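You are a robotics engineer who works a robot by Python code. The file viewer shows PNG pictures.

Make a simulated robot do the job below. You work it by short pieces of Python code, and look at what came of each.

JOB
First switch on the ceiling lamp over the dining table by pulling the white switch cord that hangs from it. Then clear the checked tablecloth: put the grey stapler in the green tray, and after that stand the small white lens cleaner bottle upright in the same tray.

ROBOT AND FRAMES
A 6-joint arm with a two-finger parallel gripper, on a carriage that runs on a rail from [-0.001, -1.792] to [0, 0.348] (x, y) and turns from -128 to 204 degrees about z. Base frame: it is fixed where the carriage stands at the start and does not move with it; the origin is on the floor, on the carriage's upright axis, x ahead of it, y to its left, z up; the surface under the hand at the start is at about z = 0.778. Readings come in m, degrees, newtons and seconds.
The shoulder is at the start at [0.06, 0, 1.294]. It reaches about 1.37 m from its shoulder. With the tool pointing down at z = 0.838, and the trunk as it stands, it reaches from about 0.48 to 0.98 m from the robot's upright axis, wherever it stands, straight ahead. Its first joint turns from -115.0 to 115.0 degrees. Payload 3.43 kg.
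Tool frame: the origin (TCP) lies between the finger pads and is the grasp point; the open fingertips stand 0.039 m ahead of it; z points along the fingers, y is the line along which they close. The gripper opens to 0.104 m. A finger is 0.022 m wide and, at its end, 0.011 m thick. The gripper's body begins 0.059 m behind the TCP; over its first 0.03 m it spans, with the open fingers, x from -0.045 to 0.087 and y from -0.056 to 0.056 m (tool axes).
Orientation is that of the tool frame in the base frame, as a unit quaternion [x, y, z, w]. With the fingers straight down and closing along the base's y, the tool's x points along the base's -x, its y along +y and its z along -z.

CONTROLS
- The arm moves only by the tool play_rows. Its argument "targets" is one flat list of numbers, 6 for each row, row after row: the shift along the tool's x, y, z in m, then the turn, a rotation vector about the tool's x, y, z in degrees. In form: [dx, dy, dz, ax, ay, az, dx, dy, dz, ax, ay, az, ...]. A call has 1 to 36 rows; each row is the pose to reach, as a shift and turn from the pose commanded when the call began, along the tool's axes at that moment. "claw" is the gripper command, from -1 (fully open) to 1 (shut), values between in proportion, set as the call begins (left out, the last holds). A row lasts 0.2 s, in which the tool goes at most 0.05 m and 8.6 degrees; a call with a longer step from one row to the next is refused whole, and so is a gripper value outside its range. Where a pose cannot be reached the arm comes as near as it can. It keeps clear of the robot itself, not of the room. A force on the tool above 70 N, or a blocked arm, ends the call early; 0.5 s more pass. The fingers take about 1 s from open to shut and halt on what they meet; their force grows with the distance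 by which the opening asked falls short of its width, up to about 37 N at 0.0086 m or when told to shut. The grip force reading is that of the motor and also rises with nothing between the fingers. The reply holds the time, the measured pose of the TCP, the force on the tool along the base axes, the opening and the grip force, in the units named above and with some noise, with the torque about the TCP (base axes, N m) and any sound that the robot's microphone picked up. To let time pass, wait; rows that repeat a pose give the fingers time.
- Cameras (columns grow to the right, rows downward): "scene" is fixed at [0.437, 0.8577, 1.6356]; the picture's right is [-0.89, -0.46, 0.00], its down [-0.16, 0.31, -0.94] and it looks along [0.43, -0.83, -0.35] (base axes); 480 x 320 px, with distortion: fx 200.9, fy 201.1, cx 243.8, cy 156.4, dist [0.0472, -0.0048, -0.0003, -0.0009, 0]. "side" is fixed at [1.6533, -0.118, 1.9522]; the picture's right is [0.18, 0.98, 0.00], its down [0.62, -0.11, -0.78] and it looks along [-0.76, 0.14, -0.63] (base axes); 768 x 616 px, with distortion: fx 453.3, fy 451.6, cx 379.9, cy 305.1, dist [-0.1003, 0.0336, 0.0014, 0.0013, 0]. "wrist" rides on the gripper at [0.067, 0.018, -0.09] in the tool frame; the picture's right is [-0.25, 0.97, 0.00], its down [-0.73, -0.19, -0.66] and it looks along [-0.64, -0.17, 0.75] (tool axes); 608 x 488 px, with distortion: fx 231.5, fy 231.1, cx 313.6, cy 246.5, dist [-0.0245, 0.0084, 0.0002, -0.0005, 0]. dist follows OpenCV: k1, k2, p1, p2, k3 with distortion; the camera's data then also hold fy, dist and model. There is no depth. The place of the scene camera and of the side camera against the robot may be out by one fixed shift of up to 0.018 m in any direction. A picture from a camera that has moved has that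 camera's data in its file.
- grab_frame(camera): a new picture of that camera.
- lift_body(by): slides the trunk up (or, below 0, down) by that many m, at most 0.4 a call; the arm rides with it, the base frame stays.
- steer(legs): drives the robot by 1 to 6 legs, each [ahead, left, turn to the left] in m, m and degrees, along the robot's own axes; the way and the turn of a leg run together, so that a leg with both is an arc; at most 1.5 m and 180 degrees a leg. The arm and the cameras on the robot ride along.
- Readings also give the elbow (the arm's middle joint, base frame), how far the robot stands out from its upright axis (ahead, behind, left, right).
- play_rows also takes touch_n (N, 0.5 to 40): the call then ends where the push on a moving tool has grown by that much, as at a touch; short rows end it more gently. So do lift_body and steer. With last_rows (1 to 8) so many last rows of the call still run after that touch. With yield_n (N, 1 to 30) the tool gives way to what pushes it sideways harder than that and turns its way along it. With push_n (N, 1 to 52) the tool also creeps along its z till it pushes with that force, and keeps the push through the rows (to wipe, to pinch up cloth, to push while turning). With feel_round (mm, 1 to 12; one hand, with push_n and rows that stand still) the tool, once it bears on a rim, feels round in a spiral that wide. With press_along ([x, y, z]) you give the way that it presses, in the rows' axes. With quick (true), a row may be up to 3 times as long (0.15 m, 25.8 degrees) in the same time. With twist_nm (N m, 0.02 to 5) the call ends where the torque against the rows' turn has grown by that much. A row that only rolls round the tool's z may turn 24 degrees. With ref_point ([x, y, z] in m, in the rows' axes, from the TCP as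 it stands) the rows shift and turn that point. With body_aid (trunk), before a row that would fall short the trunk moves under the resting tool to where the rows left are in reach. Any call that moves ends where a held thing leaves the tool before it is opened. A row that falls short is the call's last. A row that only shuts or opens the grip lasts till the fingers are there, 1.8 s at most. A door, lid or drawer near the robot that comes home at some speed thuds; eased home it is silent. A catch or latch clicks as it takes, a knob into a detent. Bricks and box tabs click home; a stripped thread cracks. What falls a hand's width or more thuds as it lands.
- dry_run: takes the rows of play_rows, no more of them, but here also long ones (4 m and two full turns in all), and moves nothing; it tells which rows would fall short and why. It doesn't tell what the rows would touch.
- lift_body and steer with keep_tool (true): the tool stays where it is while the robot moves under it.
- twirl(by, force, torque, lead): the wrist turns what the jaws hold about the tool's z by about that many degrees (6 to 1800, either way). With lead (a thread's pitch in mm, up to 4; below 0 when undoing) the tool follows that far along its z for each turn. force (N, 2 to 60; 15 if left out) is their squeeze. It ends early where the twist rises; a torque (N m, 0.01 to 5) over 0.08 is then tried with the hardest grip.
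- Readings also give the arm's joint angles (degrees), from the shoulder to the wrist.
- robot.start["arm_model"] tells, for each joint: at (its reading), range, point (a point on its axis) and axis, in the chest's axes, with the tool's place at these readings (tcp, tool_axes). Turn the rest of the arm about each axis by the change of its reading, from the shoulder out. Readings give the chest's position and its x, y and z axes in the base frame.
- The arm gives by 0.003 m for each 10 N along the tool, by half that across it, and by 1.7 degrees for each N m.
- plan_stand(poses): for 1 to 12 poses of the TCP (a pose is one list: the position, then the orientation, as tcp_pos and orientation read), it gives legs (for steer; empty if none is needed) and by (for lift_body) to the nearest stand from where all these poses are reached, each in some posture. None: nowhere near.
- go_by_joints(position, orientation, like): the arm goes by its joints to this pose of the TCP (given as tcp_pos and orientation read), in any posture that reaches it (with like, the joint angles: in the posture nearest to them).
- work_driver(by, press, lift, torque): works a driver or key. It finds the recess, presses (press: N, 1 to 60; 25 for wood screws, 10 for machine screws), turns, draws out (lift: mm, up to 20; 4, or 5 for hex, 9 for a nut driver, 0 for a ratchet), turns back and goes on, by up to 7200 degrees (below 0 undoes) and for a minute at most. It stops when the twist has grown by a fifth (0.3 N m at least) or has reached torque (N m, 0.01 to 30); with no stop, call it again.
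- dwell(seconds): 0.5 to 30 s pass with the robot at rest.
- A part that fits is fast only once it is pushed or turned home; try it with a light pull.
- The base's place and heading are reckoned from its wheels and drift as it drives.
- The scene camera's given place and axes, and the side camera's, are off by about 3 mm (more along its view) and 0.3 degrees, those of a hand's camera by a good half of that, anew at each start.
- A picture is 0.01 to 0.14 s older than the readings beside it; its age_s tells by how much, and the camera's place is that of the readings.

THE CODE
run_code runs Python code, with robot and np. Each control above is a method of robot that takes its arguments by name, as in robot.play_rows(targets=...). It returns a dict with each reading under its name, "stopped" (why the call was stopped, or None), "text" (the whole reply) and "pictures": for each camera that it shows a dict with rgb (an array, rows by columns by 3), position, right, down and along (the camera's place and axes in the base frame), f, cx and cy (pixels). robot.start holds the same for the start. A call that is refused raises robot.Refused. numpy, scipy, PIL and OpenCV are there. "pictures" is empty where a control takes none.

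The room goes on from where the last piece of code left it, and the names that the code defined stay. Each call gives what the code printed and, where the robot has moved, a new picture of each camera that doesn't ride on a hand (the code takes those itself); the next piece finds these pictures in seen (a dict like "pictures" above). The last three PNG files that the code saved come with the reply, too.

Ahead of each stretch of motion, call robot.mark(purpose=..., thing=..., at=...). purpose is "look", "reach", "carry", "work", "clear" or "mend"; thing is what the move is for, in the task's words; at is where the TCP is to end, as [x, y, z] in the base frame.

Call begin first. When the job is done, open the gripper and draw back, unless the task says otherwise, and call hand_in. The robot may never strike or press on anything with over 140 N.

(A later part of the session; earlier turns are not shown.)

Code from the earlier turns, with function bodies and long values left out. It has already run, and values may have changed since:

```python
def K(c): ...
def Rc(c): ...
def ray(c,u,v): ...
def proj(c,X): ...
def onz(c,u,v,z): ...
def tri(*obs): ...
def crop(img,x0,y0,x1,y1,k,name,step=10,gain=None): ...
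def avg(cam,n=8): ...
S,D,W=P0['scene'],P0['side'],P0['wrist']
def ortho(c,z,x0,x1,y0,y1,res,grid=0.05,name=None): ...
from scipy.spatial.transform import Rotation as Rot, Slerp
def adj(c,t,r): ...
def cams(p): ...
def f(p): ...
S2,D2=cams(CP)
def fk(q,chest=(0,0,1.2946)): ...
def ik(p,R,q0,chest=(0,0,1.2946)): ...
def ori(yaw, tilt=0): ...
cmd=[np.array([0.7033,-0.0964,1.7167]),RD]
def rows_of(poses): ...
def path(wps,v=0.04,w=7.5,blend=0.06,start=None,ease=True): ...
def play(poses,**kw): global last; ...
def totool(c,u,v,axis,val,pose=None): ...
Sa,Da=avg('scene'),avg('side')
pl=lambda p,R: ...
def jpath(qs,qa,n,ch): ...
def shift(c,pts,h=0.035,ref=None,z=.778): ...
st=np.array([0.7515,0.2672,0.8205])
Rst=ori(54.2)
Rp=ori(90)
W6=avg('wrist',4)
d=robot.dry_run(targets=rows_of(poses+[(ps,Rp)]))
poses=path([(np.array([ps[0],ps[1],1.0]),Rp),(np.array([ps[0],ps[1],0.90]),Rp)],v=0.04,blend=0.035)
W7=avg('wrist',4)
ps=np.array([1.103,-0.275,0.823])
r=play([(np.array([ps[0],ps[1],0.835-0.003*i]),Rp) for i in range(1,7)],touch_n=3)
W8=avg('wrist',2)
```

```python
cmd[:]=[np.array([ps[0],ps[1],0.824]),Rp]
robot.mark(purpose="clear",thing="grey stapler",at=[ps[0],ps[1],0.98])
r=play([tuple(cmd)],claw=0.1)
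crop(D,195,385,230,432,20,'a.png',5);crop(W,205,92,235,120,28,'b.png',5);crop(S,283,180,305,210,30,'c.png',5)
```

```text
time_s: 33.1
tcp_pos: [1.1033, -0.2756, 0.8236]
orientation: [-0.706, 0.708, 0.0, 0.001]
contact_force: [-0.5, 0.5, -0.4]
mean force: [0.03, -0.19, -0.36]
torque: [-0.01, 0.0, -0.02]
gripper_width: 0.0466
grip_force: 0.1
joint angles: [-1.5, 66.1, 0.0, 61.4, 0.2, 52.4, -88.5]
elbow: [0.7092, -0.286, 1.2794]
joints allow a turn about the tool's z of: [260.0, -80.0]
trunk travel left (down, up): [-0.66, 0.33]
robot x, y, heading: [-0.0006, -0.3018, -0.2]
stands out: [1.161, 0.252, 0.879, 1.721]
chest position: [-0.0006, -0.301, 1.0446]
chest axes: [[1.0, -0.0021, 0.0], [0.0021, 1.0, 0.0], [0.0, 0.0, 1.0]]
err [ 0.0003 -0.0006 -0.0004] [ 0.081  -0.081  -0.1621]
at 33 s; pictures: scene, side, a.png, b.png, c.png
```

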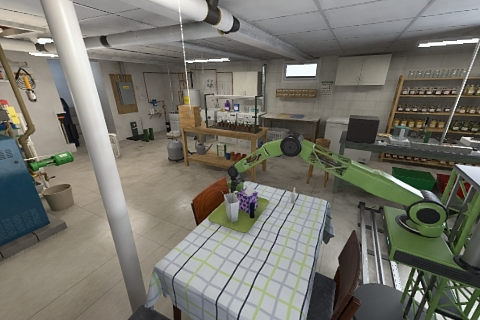

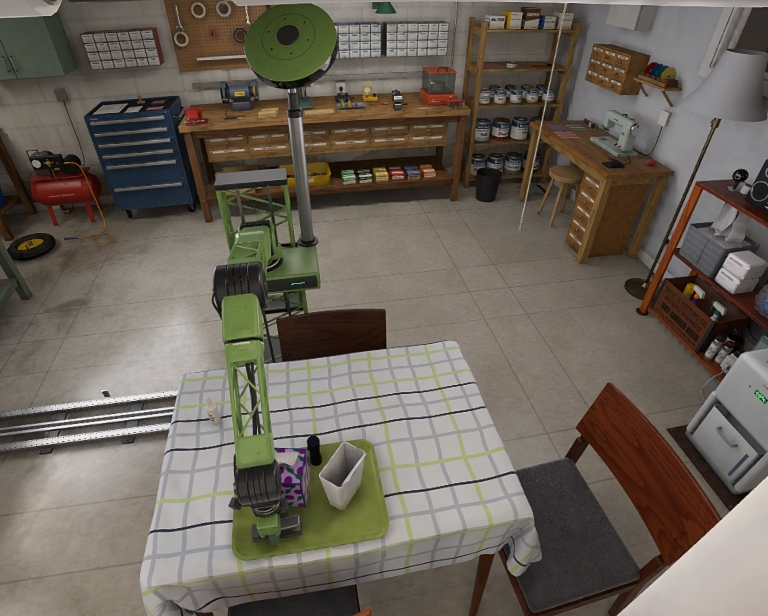

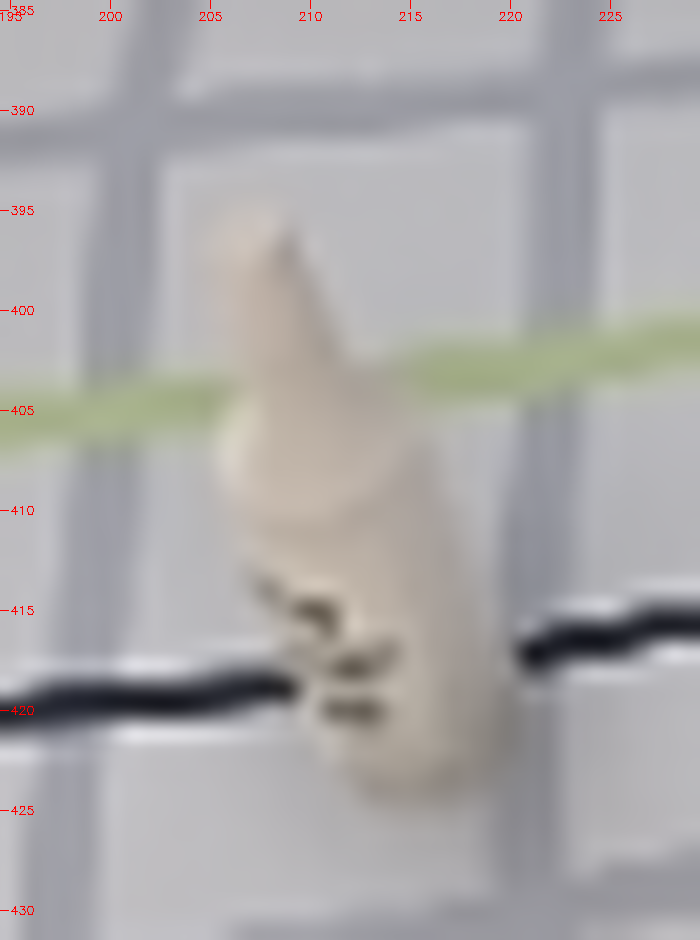

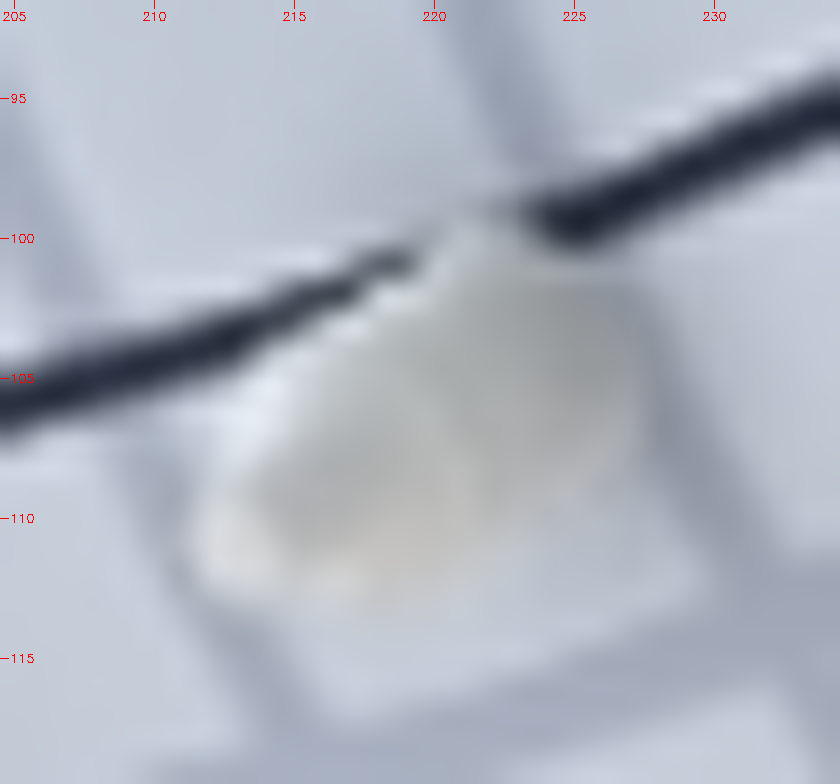

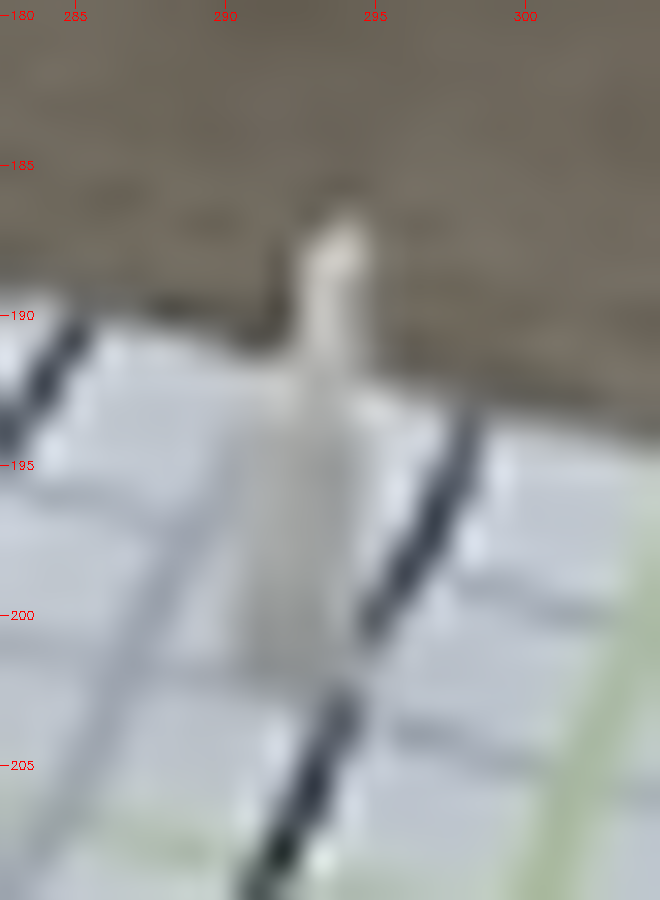

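```python
bt=np.array([0.710,-0.461,0.857]);Rb=ori(30)
poses=path([(np.array([ps[0],ps[1],0.995]),Rp),(np.array([bt[0],bt[1],0.975]),Rb)],v=0.04,blend=0.04)
d=robot.dry_run(targets=rows_of(poses+[(bt,Rb),(np.array([.915,-.34,.9]),Rb)]));print(d['text'])
assert 'every row' in d['text']
robot.mark(purpose="reach",thing="small white lens cleaner bottle",at=bt.tolist())
r=play(poses)
W9=avg('wrist',4);crop(W9,0,0,608,488,2,'a.png',50);crop(W9,240,80,360,200,8,'b.png',10)
print(proj(W9,[[bt[0],bt[1],z] for z in(.778,.843,.9)]))
```

```text
every row is in reach
time_s: 37.0
tcp_pos: [0.709, -0.4593, 0.9741]
orientation: [-0.258, 0.966, -0.002, 0.0]
contact_force: [-0.3, -1.4, 0.1]
torque: [0.01, 0.0, -0.02]
gripper_width: 0.0466
grip_force: 0.1
joint angles: [13.5, 34.6, 0.0, 120.1, -0.4, 25.1, -43.2]
elbow: [0.4796, -0.4044, 1.584]
joints allow a turn about the tool's z of: [210.0, -130.0]
trunk travel left (down, up): [-0.66, 0.33]
robot x, y, heading: [-0.0006, -0.3018, -0.2]
stands out: [0.776, 0.252, 0.879, 1.721]
chest position: [-0.0008, -0.301, 1.0445]
chest axes: [[1.0, -0.0021, 0.0002], [0.0021, 1.0, 0.0], [-0.0002, 0.0, 1.0]]
err [-0.001   0.0017 -0.0009] [-0.2214 -0.0593 -0.0929]
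[[312.2626 126.394 ]
 [311.702  144.6536]
 [310.9404 169.4334]]
at 37 s; pictures: scene, side, a.png, b.png
```

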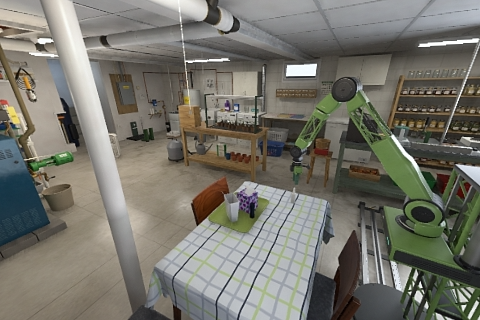

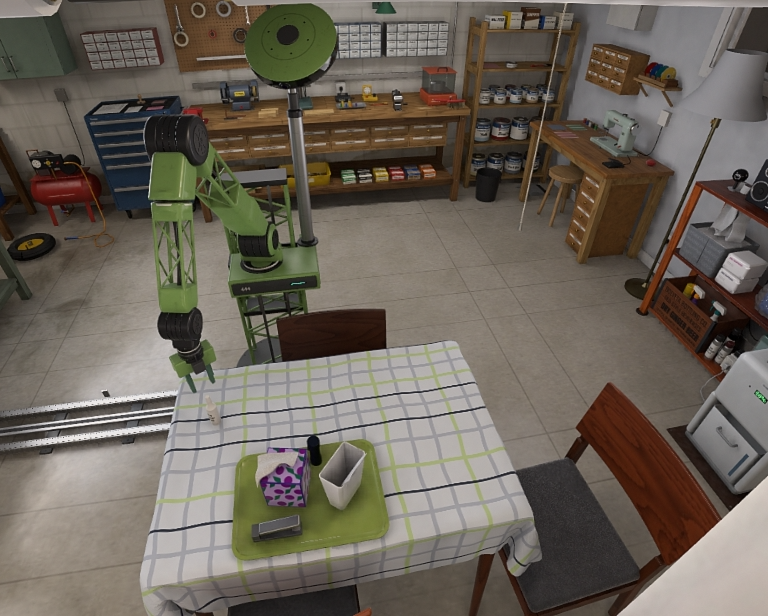

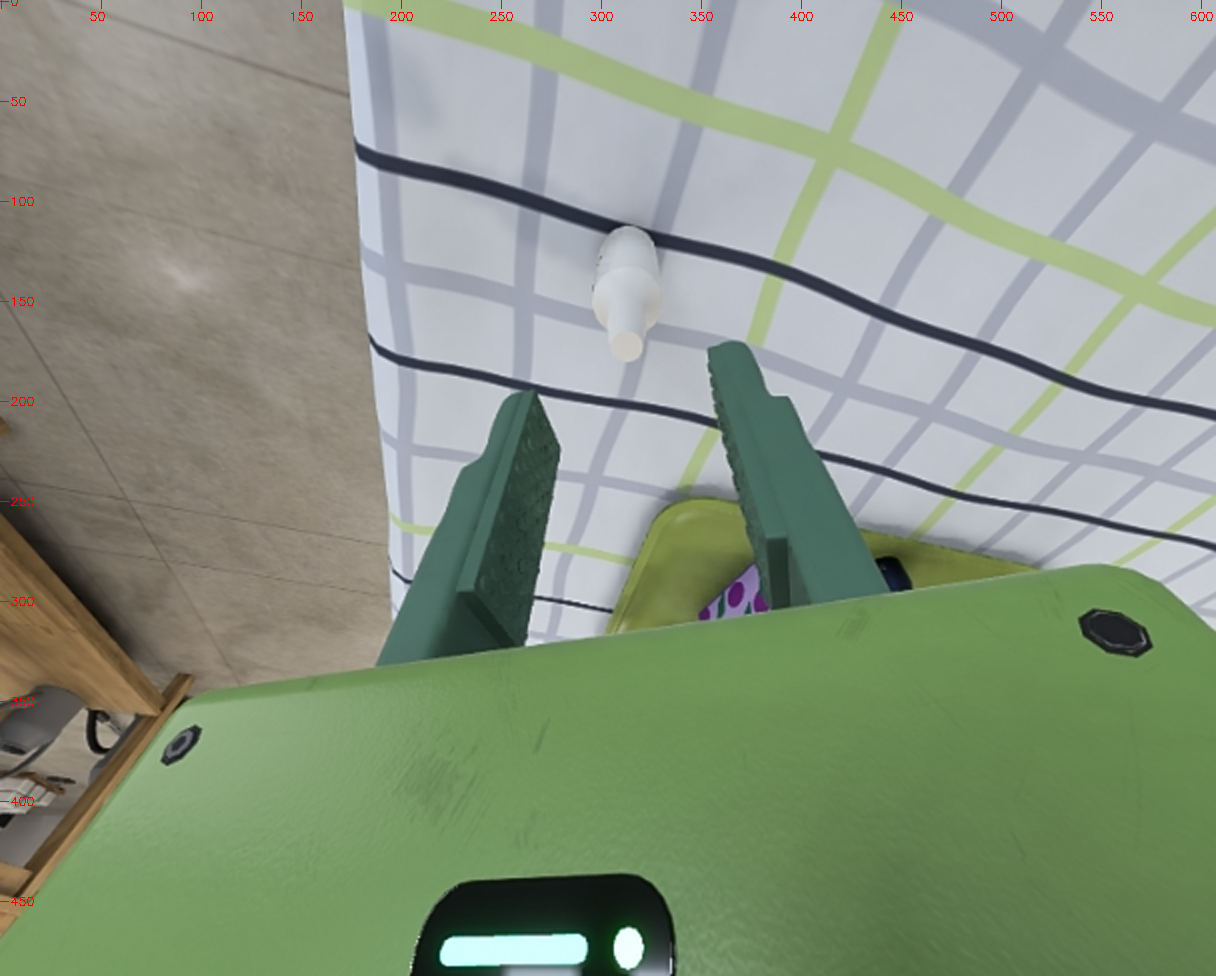

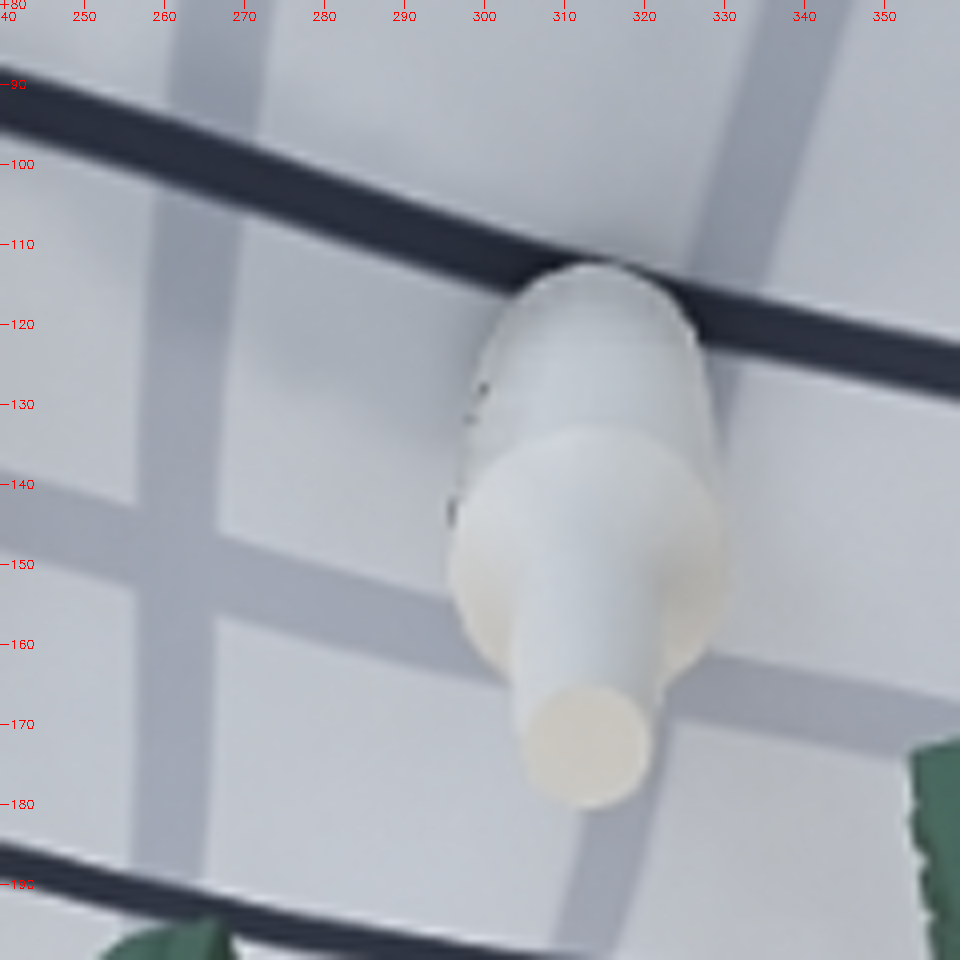

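```python
a=[onz(W9,313,173,.901),onz(W9,313.7,127.5,.779),onz(W9,313,151,.853)];print(a,np.linalg.norm(onz(W9,295.7,151,.853)-onz(W9,330.5,151,.853)))
c=np.mean(a,0);assert np.linalg.norm(c[:2]-bt[:2])<0.006
bt=np.array([c[0]+0.0005,c[1]-0.001,0.857])
r=play(path([(bt,Rb)],v=0.025),claw=-0.15)
W10=avg('wrist',2);crop(W10,0,0,608,488,2,'a.png',50)
assert not r['stopped']
r=play([tuple(cmd)],claw=1-2*0.027/0.104)
W11=avg('wrist',2);crop(W11,0,0,608,488,2,'b.png',50)
```

```text
[array([ 0.7118, -0.4589,  0.901 ]), array([ 0.7105, -0.4592,  0.779 ]), array([ 0.712 , -0.4592,  0.853 ])] 0.031283478381578245
time_s: 38.5
tcp_pos: [0.7131, -0.4605, 0.8562]
orientation: [-0.258, 0.966, -0.002, 0.0]
contact_force: [-0.7, -0.6, -0.2]
torque: [-0.01, 0.05, -0.01]
gripper_width: 0.06
grip_force: 0.1
joint angles: [13.5, 44.3, 0.0, 121.8, -0.7, 13.8, -42.8]
elbow: [0.5601, -0.4253, 1.5115]
joints allow a turn about the tool's z of: [210.0, -130.0]
trunk travel left (down, up): [-0.66, 0.33]
robot x, y, heading: [-0.0006, -0.3018, -0.2]
stands out: [0.775, 0.252, 0.879, 1.721]
chest position: [-0.0005, -0.3011, 1.0445]
chest axes: [[1.0, -0.0022, -0.0001], [0.0022, 1.0, 0.0001], [0.0001, -0.0001, 1.0]]
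err [ 0.0012 -0.0004 -0.0008] [-0.2214 -0.0593 -0.0929]
time_s: 39.3
tcp_pos: [0.7129, -0.4604, 0.8567]
orientation: [-0.258, 0.966, -0.002, 0.0]
contact_force: [-0.4, 0.1, 0.5]
mean force: [-0.38, -0.14, -0.02]
torque: [0.02, -0.04, 0.0]
gripper_width: 0.0316
grip_force: 14.2
joint angles: [13.5, 44.3, 0.0, 121.8, -0.7, 13.7, -42.9]
elbow: [0.5596, -0.4223, 1.5079]
joints allow a turn about the tool's z of: [210.0, -130.0]
trunk travel left (down, up): [-0.66, 0.33]
robot x, y, heading: [-0.0006, -0.3018, -0.2]
stands out: [0.775, 0.252, 0.879, 1.721]
chest position: [-0.0006, -0.301, 1.0445]
chest axes: [[1.0, -0.0021, 0.0], [0.0021, 1.0, 0.0], [0.0, 0.0, 1.0]]
err [ 0.001  -0.0003 -0.0003] [-0.2214 -0.0593 -0.0929]
at 39 s; pictures: scene, side, a.png, b.png
```

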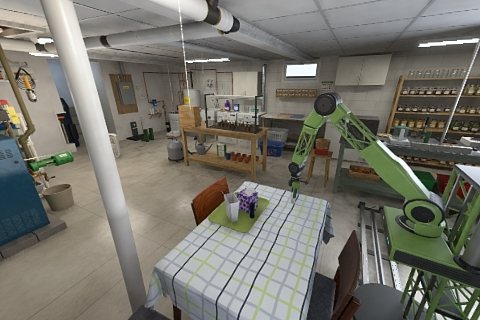

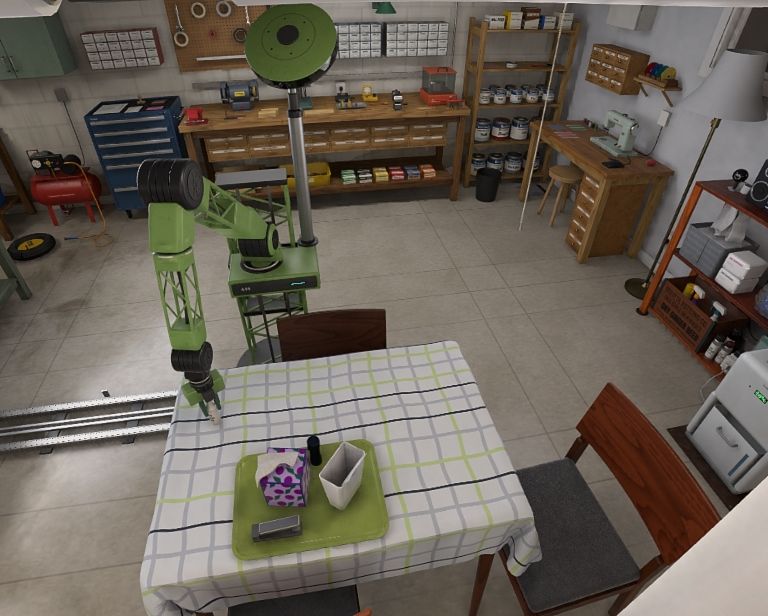

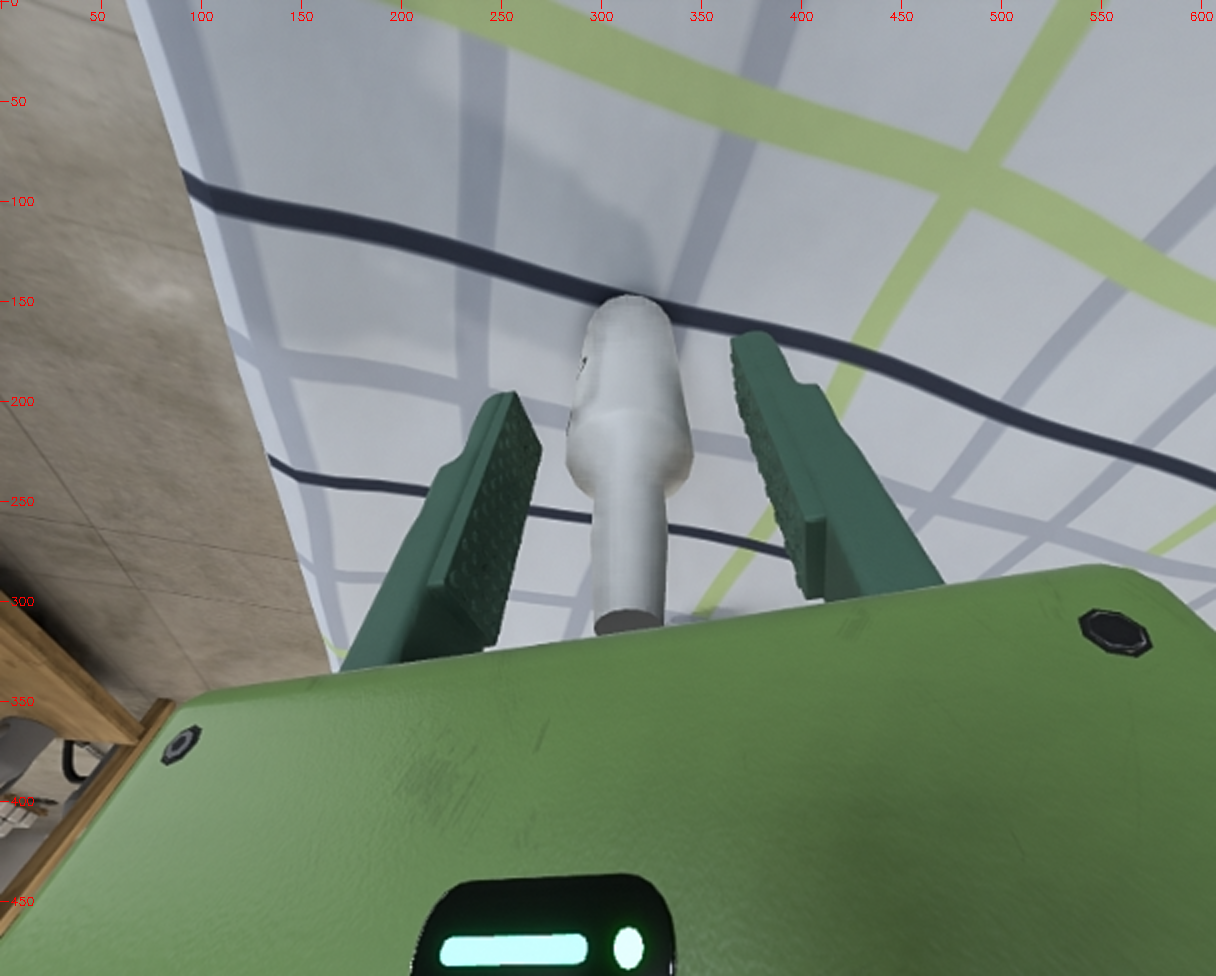

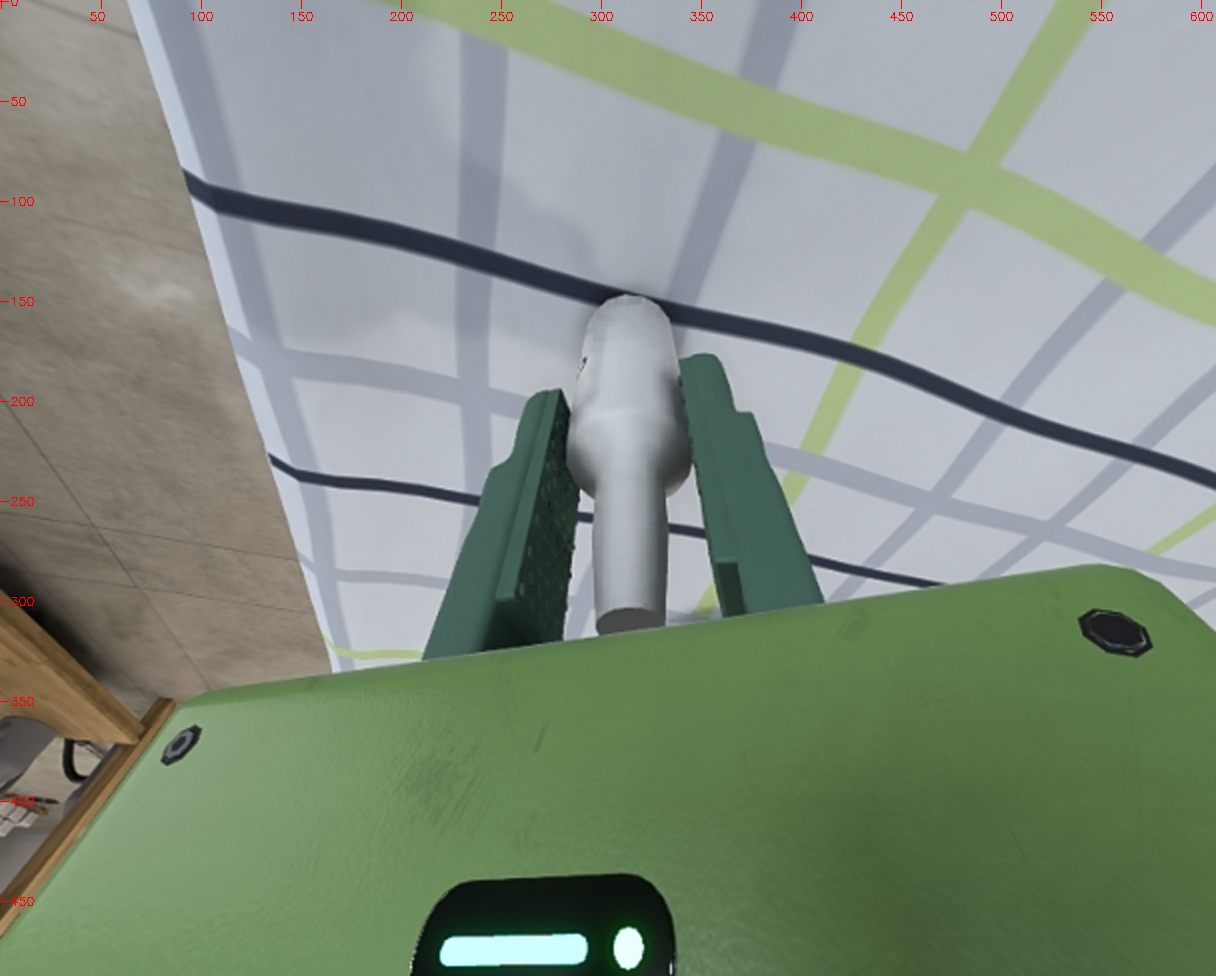

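```python
pb=np.array([0.920,-0.336,0.860])
robot.mark(purpose="carry",thing="small white lens cleaner bottle",at=pb.tolist())
poses=path([(bt+[0,0,0.07],Rb),(pb+[0,0,0.07],Rb),(pb+[0,0,0.012],Rb)],v=0.028,blend=0.03)
r=play(poses)
W12=avg('wrist',3);crop(W12,0,0,608,488,2,'a.png',50)
ortho(W12,0.781,0.83,1.03,-0.43,-0.23,0.00025,grid=0.02,name='b.png');
```

```text
time_s: 42.8
tcp_pos: [0.9185, -0.3366, 0.8714]
orientation: [-0.258, 0.966, -0.002, 0.0]
contact_force: [-0.4, 0.4, -0.5]
torque: [0.0, -0.01, 0.01]
gripper_width: 0.0316
grip_force: 14.3
joint angles: [2.2, 51.0, 0.0, 95.2, -0.3, 33.6, -31.9]
elbow: [0.625, -0.3232, 1.4438]
joints allow a turn about the tool's z of: [200.0, -140.0]
trunk travel left (down, up): [-0.66, 0.33]
robot x, y, heading: [-0.0006, -0.3018, -0.2]
stands out: [0.98, 0.252, 0.879, 1.721]
chest position: [-0.0007, -0.301, 1.0446]
chest axes: [[1.0, -0.0021, 0.0001], [0.0021, 1.0, 0.0], [-0.0001, 0.0, 1.0]]
err [-0.0015 -0.0006 -0.0006] [-0.2214 -0.0593 -0.0929]
at 43 s; pictures: scene, side, a.png, b.png
```

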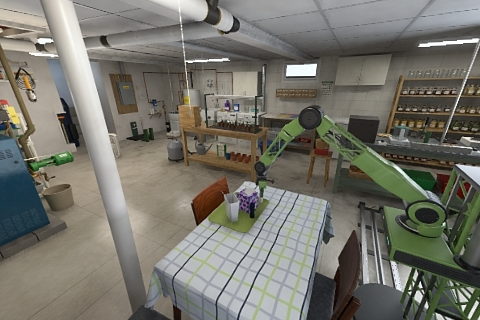

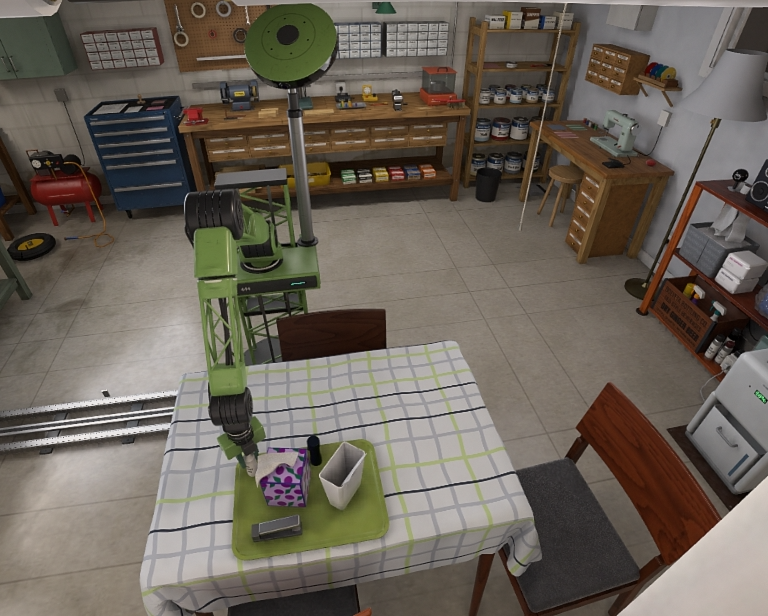

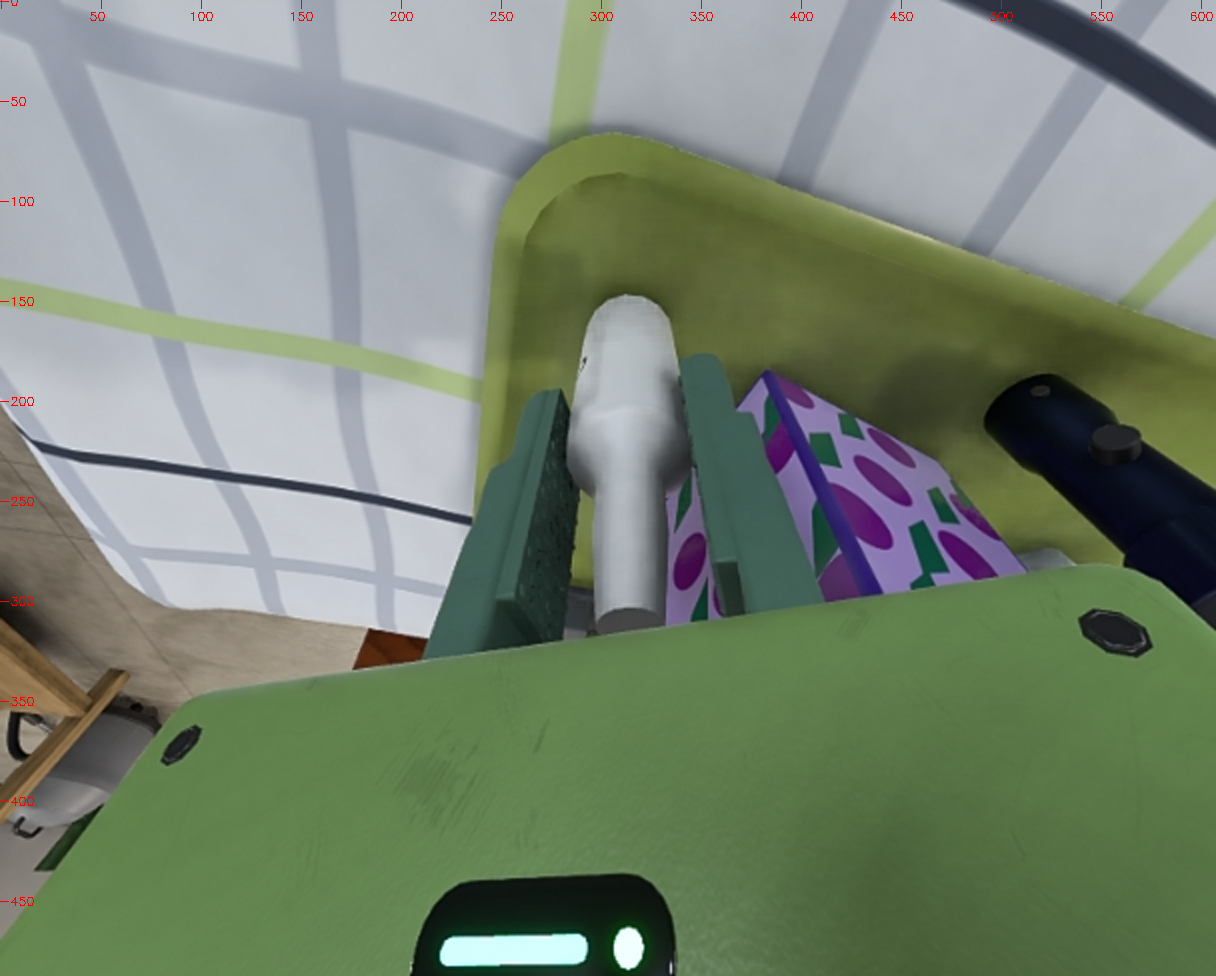

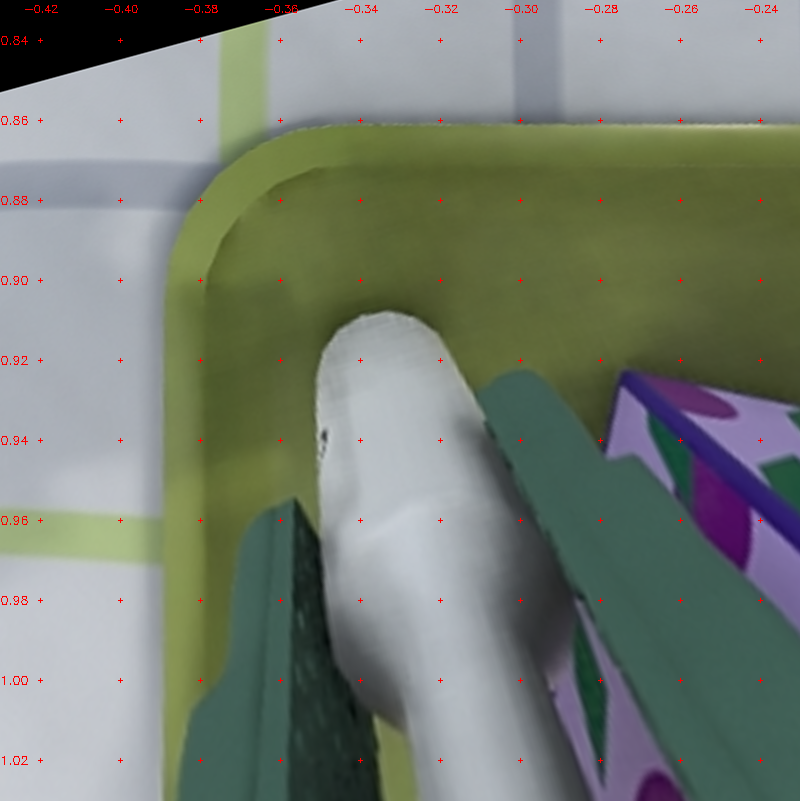

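```python
r=play([(pb+[0,0,0.012-0.0025*i],Rb) for i in range(1,7)],touch_n=2.5)
W13=avg('wrist',2);crop(W13,150,40,500,340,3,'a.png',50)
```

```text
time_s: 44.6
tcp_pos: [0.9192, -0.3352, 0.8611]
orientation: [-0.258, 0.966, -0.002, 0.0]
contact_force: [-1.0, 0.6, 0.0]
torque: [0.03, -0.01, 0.0]
gripper_width: 0.0316
grip_force: 14.0
joint angles: [2.2, 51.8, 0.0, 95.2, -0.3, 32.9, -31.9]
elbow: [0.6301, -0.325, 1.4346]
joints allow a turn about the tool's z of: [200.0, -140.0]
trunk travel left (down, up): [-0.66, 0.33]
robot x, y, heading: [-0.0006, -0.3019, -0.2]
stands out: [0.98, 0.252, 0.879, 1.721]
chest position: [-0.0006, -0.3011, 1.0445]
chest axes: [[1.0, -0.0022, 0.0], [0.0022, 1.0, 0.0], [0.0, 0.0, 1.0]]
stopped in row 6: the force on the tool changed by as much as was asked; the commanded pose now lies on the row's line, as far along as the tool got
err [0. 0. 0.] [0. 0. 0.]
at 45 s; pictures: scene, side, a.png
```

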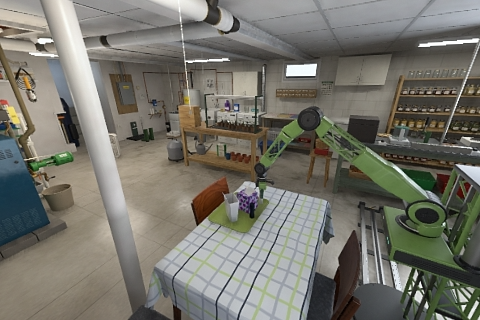

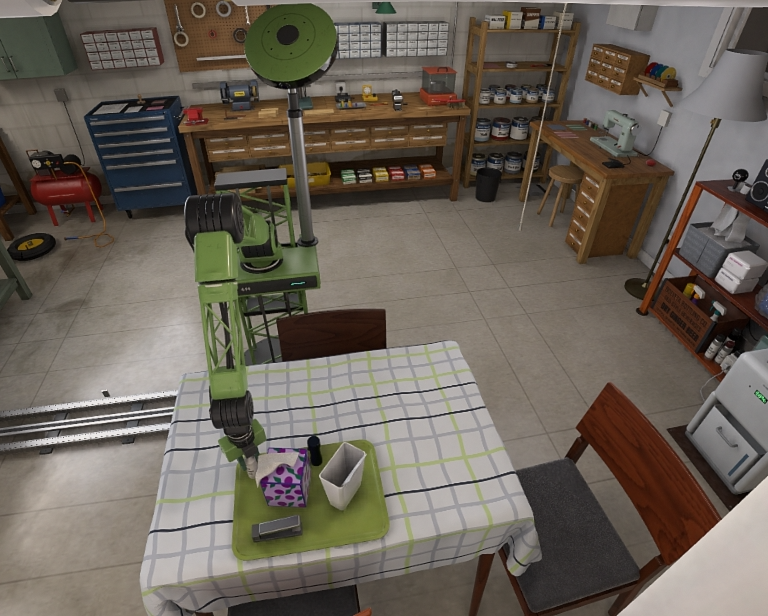

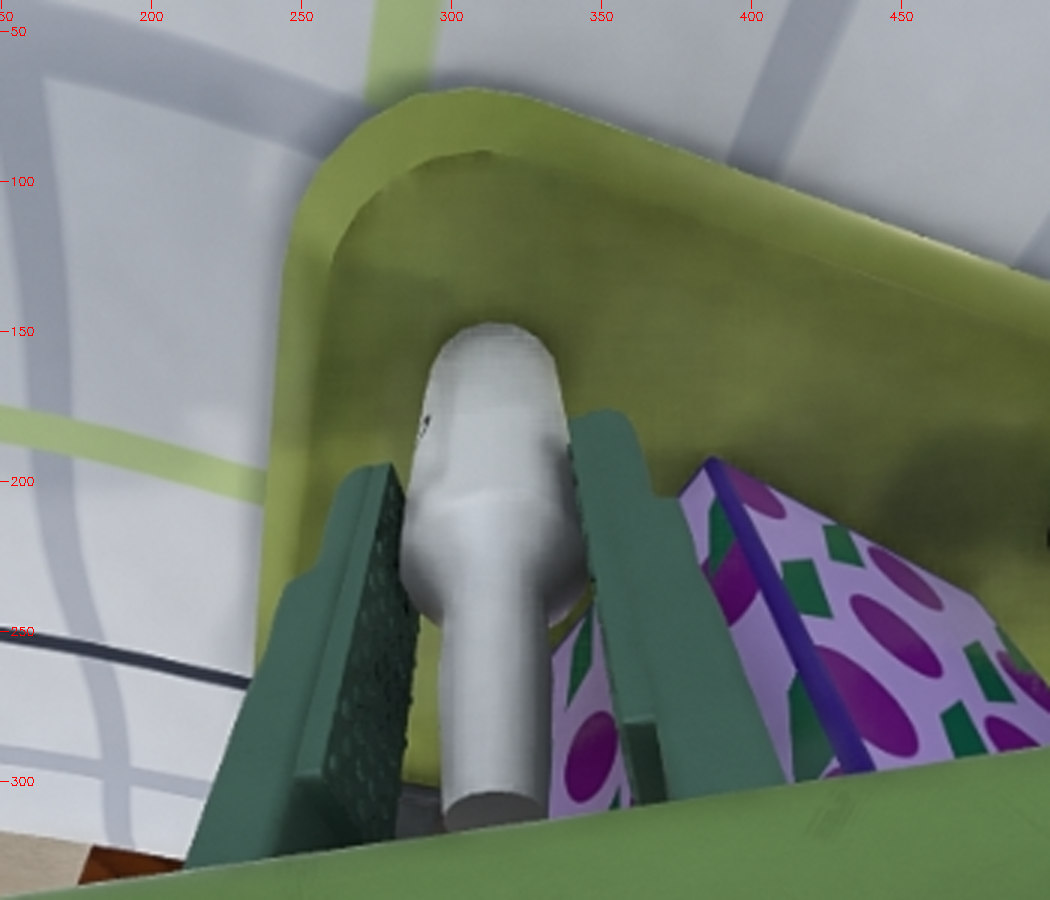

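```python
cmd[:]=[np.array([pb[0],pb[1],0.8613]),Rb]
end=np.array([0.78,-0.336,1.10])
robot.mark(purpose="clear",thing="small white lens cleaner bottle",at=end.tolist())
r=play([tuple(cmd)],claw=0.04)
r=play(path([(pb+[0,0,0.11],Rb)],v=0.03))
assert not r['stopped']
r=play(path([(end,Rb)],v=0.04),claw=-1)
W14=avg('wrist',3);crop(W14,0,0,608,488,2,'a.png',50)
De,Se=avg('side'),avg('scene')
crop(np.hstack([D['rgb'][400:580,215:400],De['rgb'][400:580,215:400]]),0,0,370,180,4,'b.png',1000)
crop(np.hstack([S['rgb'][:260,100:340],Se['rgb'][:260,100:340]]),0,0,480,260,3,'c.png',1000)
for n,a in(('start',D),('lit',Da),('end',De)):print(n,a['rgb'][420:500,400:480].mean((0,1))/a['rgb'][240:330,420:500].mean((0,1)))
```

```text
time_s: 45.1
tcp_pos: [0.9191, -0.3352, 0.861]
orientation: [-0.258, 0.966, -0.002, 0.0]
contact_force: [0.3, 0.8, 1.0]
mean force: [-0.27, 0.12, 0.21]
torque: [0.0, 0.01, -0.01]
gripper_width: 0.0502
grip_force: 0.0
joint angles: [2.2, 51.8, 0.0, 95.2, -0.3, 32.9, -31.9]
elbow: [0.6301, -0.325, 1.4346]
joints allow a turn about the tool's z of: [200.0, -140.0]
trunk travel left (down, up): [-0.66, 0.33]
robot x, y, heading: [-0.0006, -0.3018, -0.2]
stands out: [0.98, 0.252, 0.879, 1.721]
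chest position: [-0.0006, -0.301, 1.0445]
chest axes: [[1.0, -0.0022, 0.0], [0.0022, 1.0, 0.0], [0.0, 0.0, 1.0]]
err [-0.0009  0.0008 -0.0003] [-0.2214 -0.0593 -0.0929]
time_s: 46.6
tcp_pos: [0.9207, -0.336, 0.9685]
orientation: [-0.258, 0.966, -0.002, 0.0]
contact_force: [0.4, -0.6, 0.0]
torque: [0.01, -0.01, -0.06]
gripper_width: 0.0502
grip_force: 0.1
joint angles: [2.1, 45.2, 0.0, 93.5, -0.2, 41.2, -31.9]
elbow: [0.5816, -0.3203, 1.4986]
joints allow a turn about the tool's z of: [200.0, -140.0]
trunk travel left (down, up): [-0.66, 0.33]
robot x, y, heading: [-0.0006, -0.3019, -0.2]
stands out: [0.98, 0.252, 0.879, 1.721]
chest position: [-0.0006, -0.301, 1.0445]
chest axes: [[1.0, -0.0022, -0.0001], [0.0022, 1.0, 0.0], [0.0001, 0.0, 1.0]]
err [ 0.0007  0.     -0.0015] [-0.2214 -0.0593 -0.0929]
time_s: 48.3
tcp_pos: [0.7801, -0.3348, 1.0975]
orientation: [-0.258, 0.966, -0.001, 0.001]
contact_force: [0.5, -0.5, 0.0]
torque: [0.01, 0.02, 0.0]
gripper_width: 0.1042
grip_force: 0.0
joint angles: [2.5, 29.3, 0.0, 108.6, -0.2, 41.8, -32.3]
elbow: [0.4388, -0.3172, 1.6246]
joints allow a turn about the tool's z of: [200.0, -140.0]
trunk travel left (down, up): [-0.66, 0.33]
robot x, y, heading: [-0.0006, -0.3018, -0.2]
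stands out: [0.841, 0.251, 0.879, 1.721]
chest position: [-0.0004, -0.301, 1.0445]
chest axes: [[1.0, -0.0021, -0.0003], [0.0021, 1.0, -0.0001], [0.0003, 0.0001, 1.0]]
err [ 0.0001  0.0012 -0.0025] [-0.081  -0.1404 -0.0929]
start [1.2076 1.2919 1.4013]
lit [1.254  1.3274 1.4147]
end [1.3253 1.398  1.4849]
at 48 s; pictures: scene, side, a.png, b.png, c.png
```

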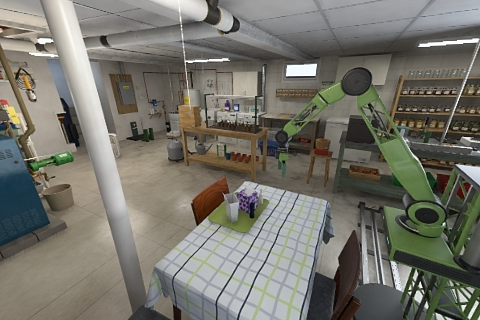

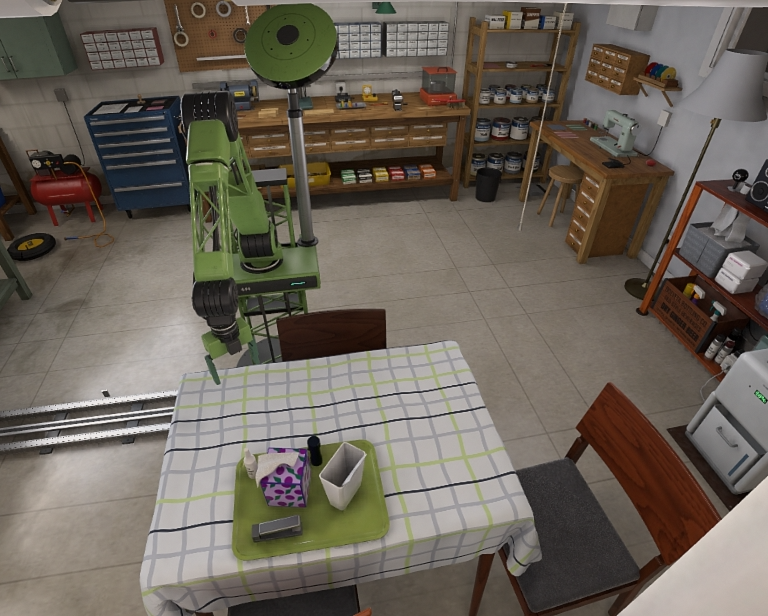

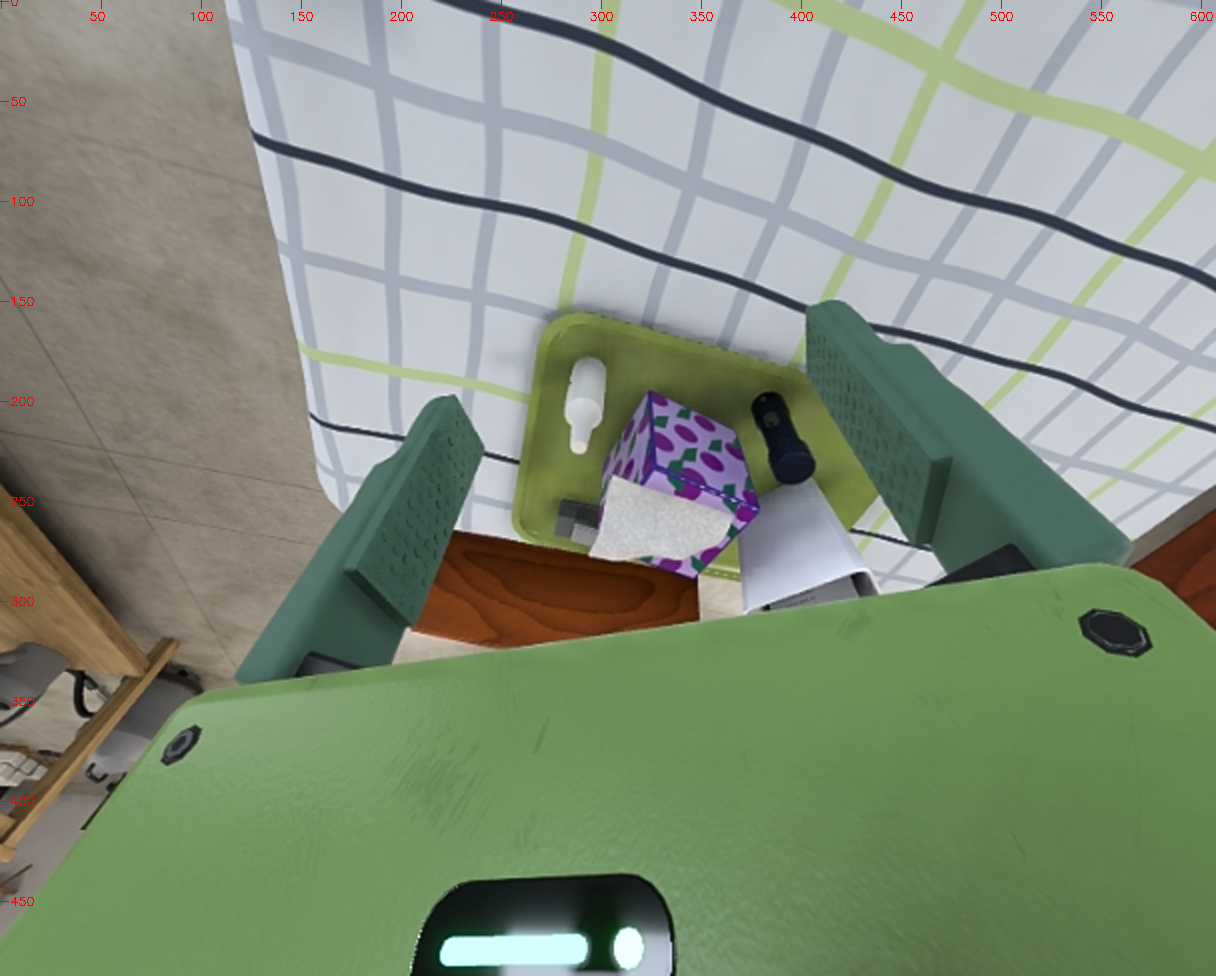

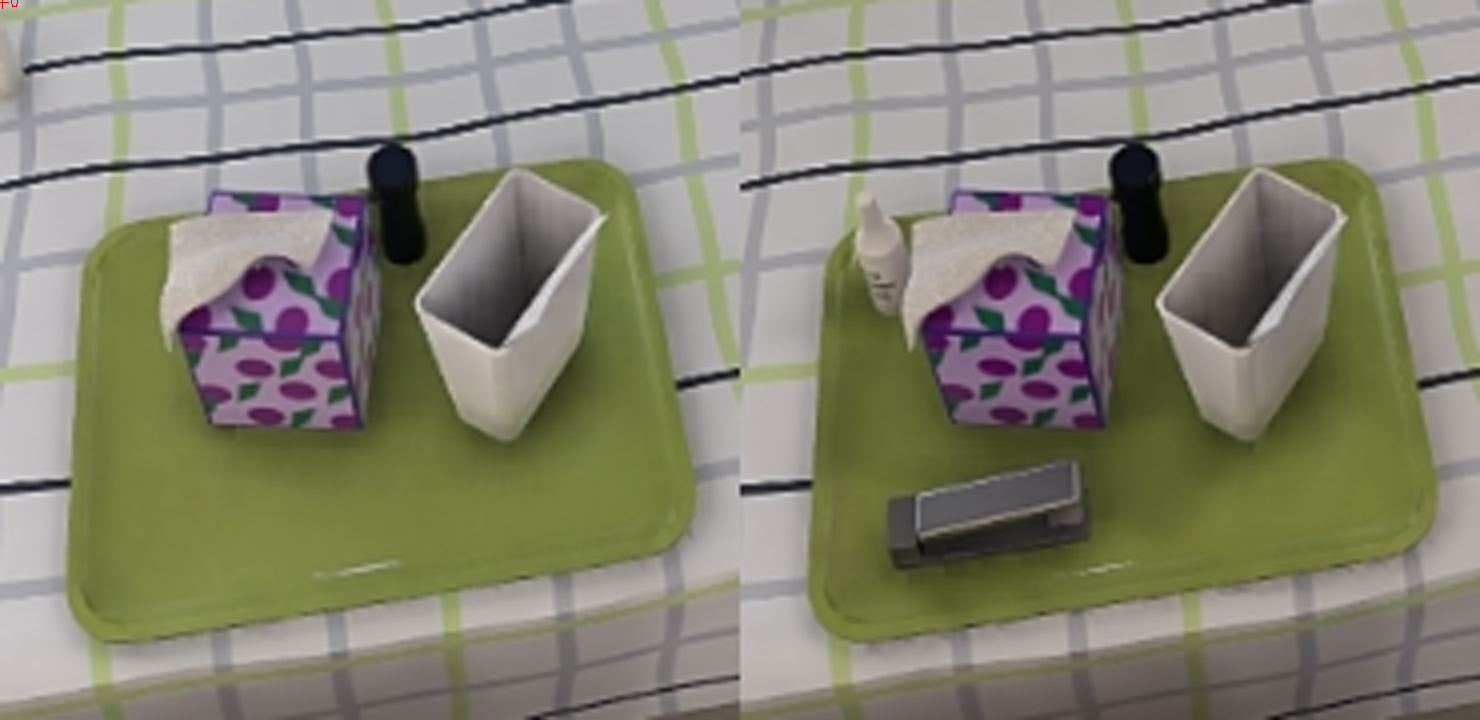

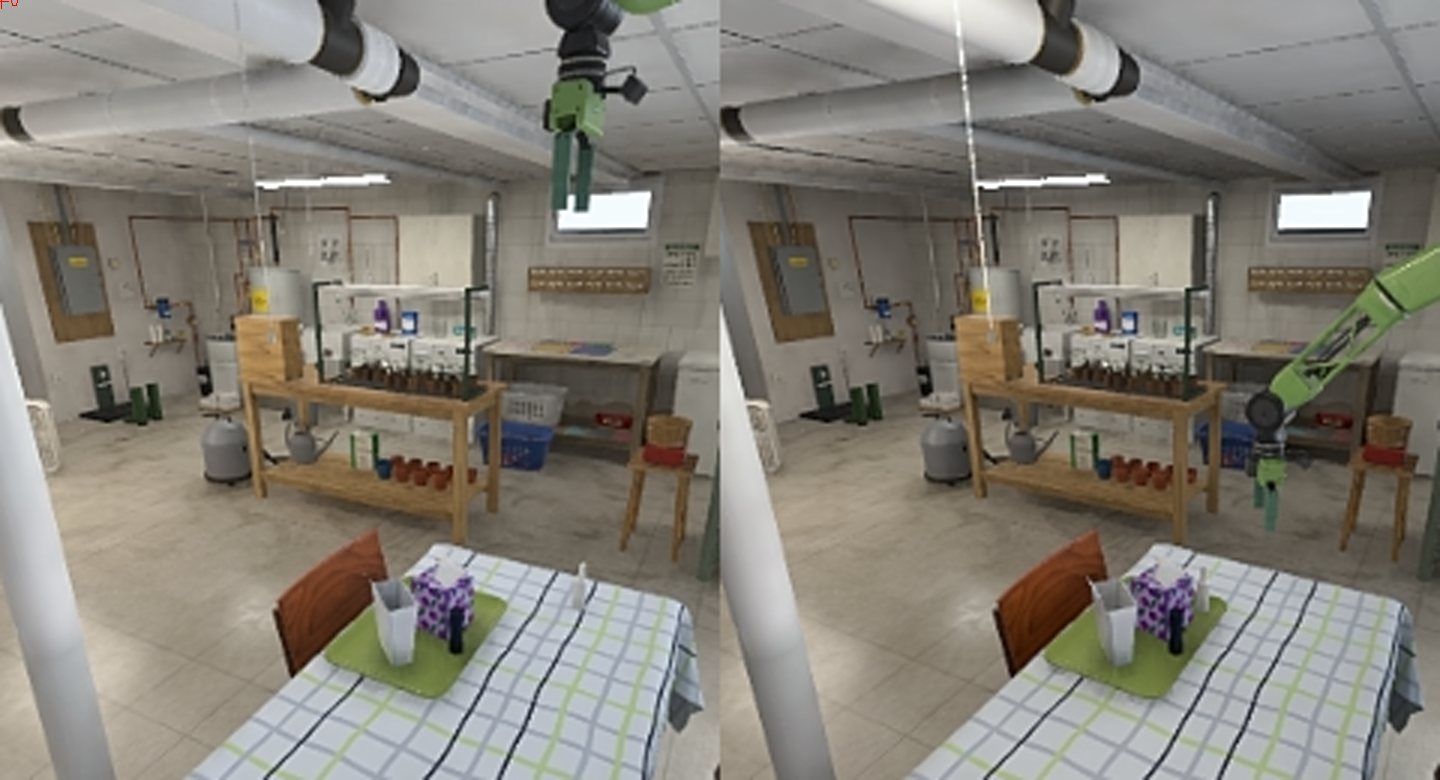

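Request:
hand_in()

```text
Handed in.
```

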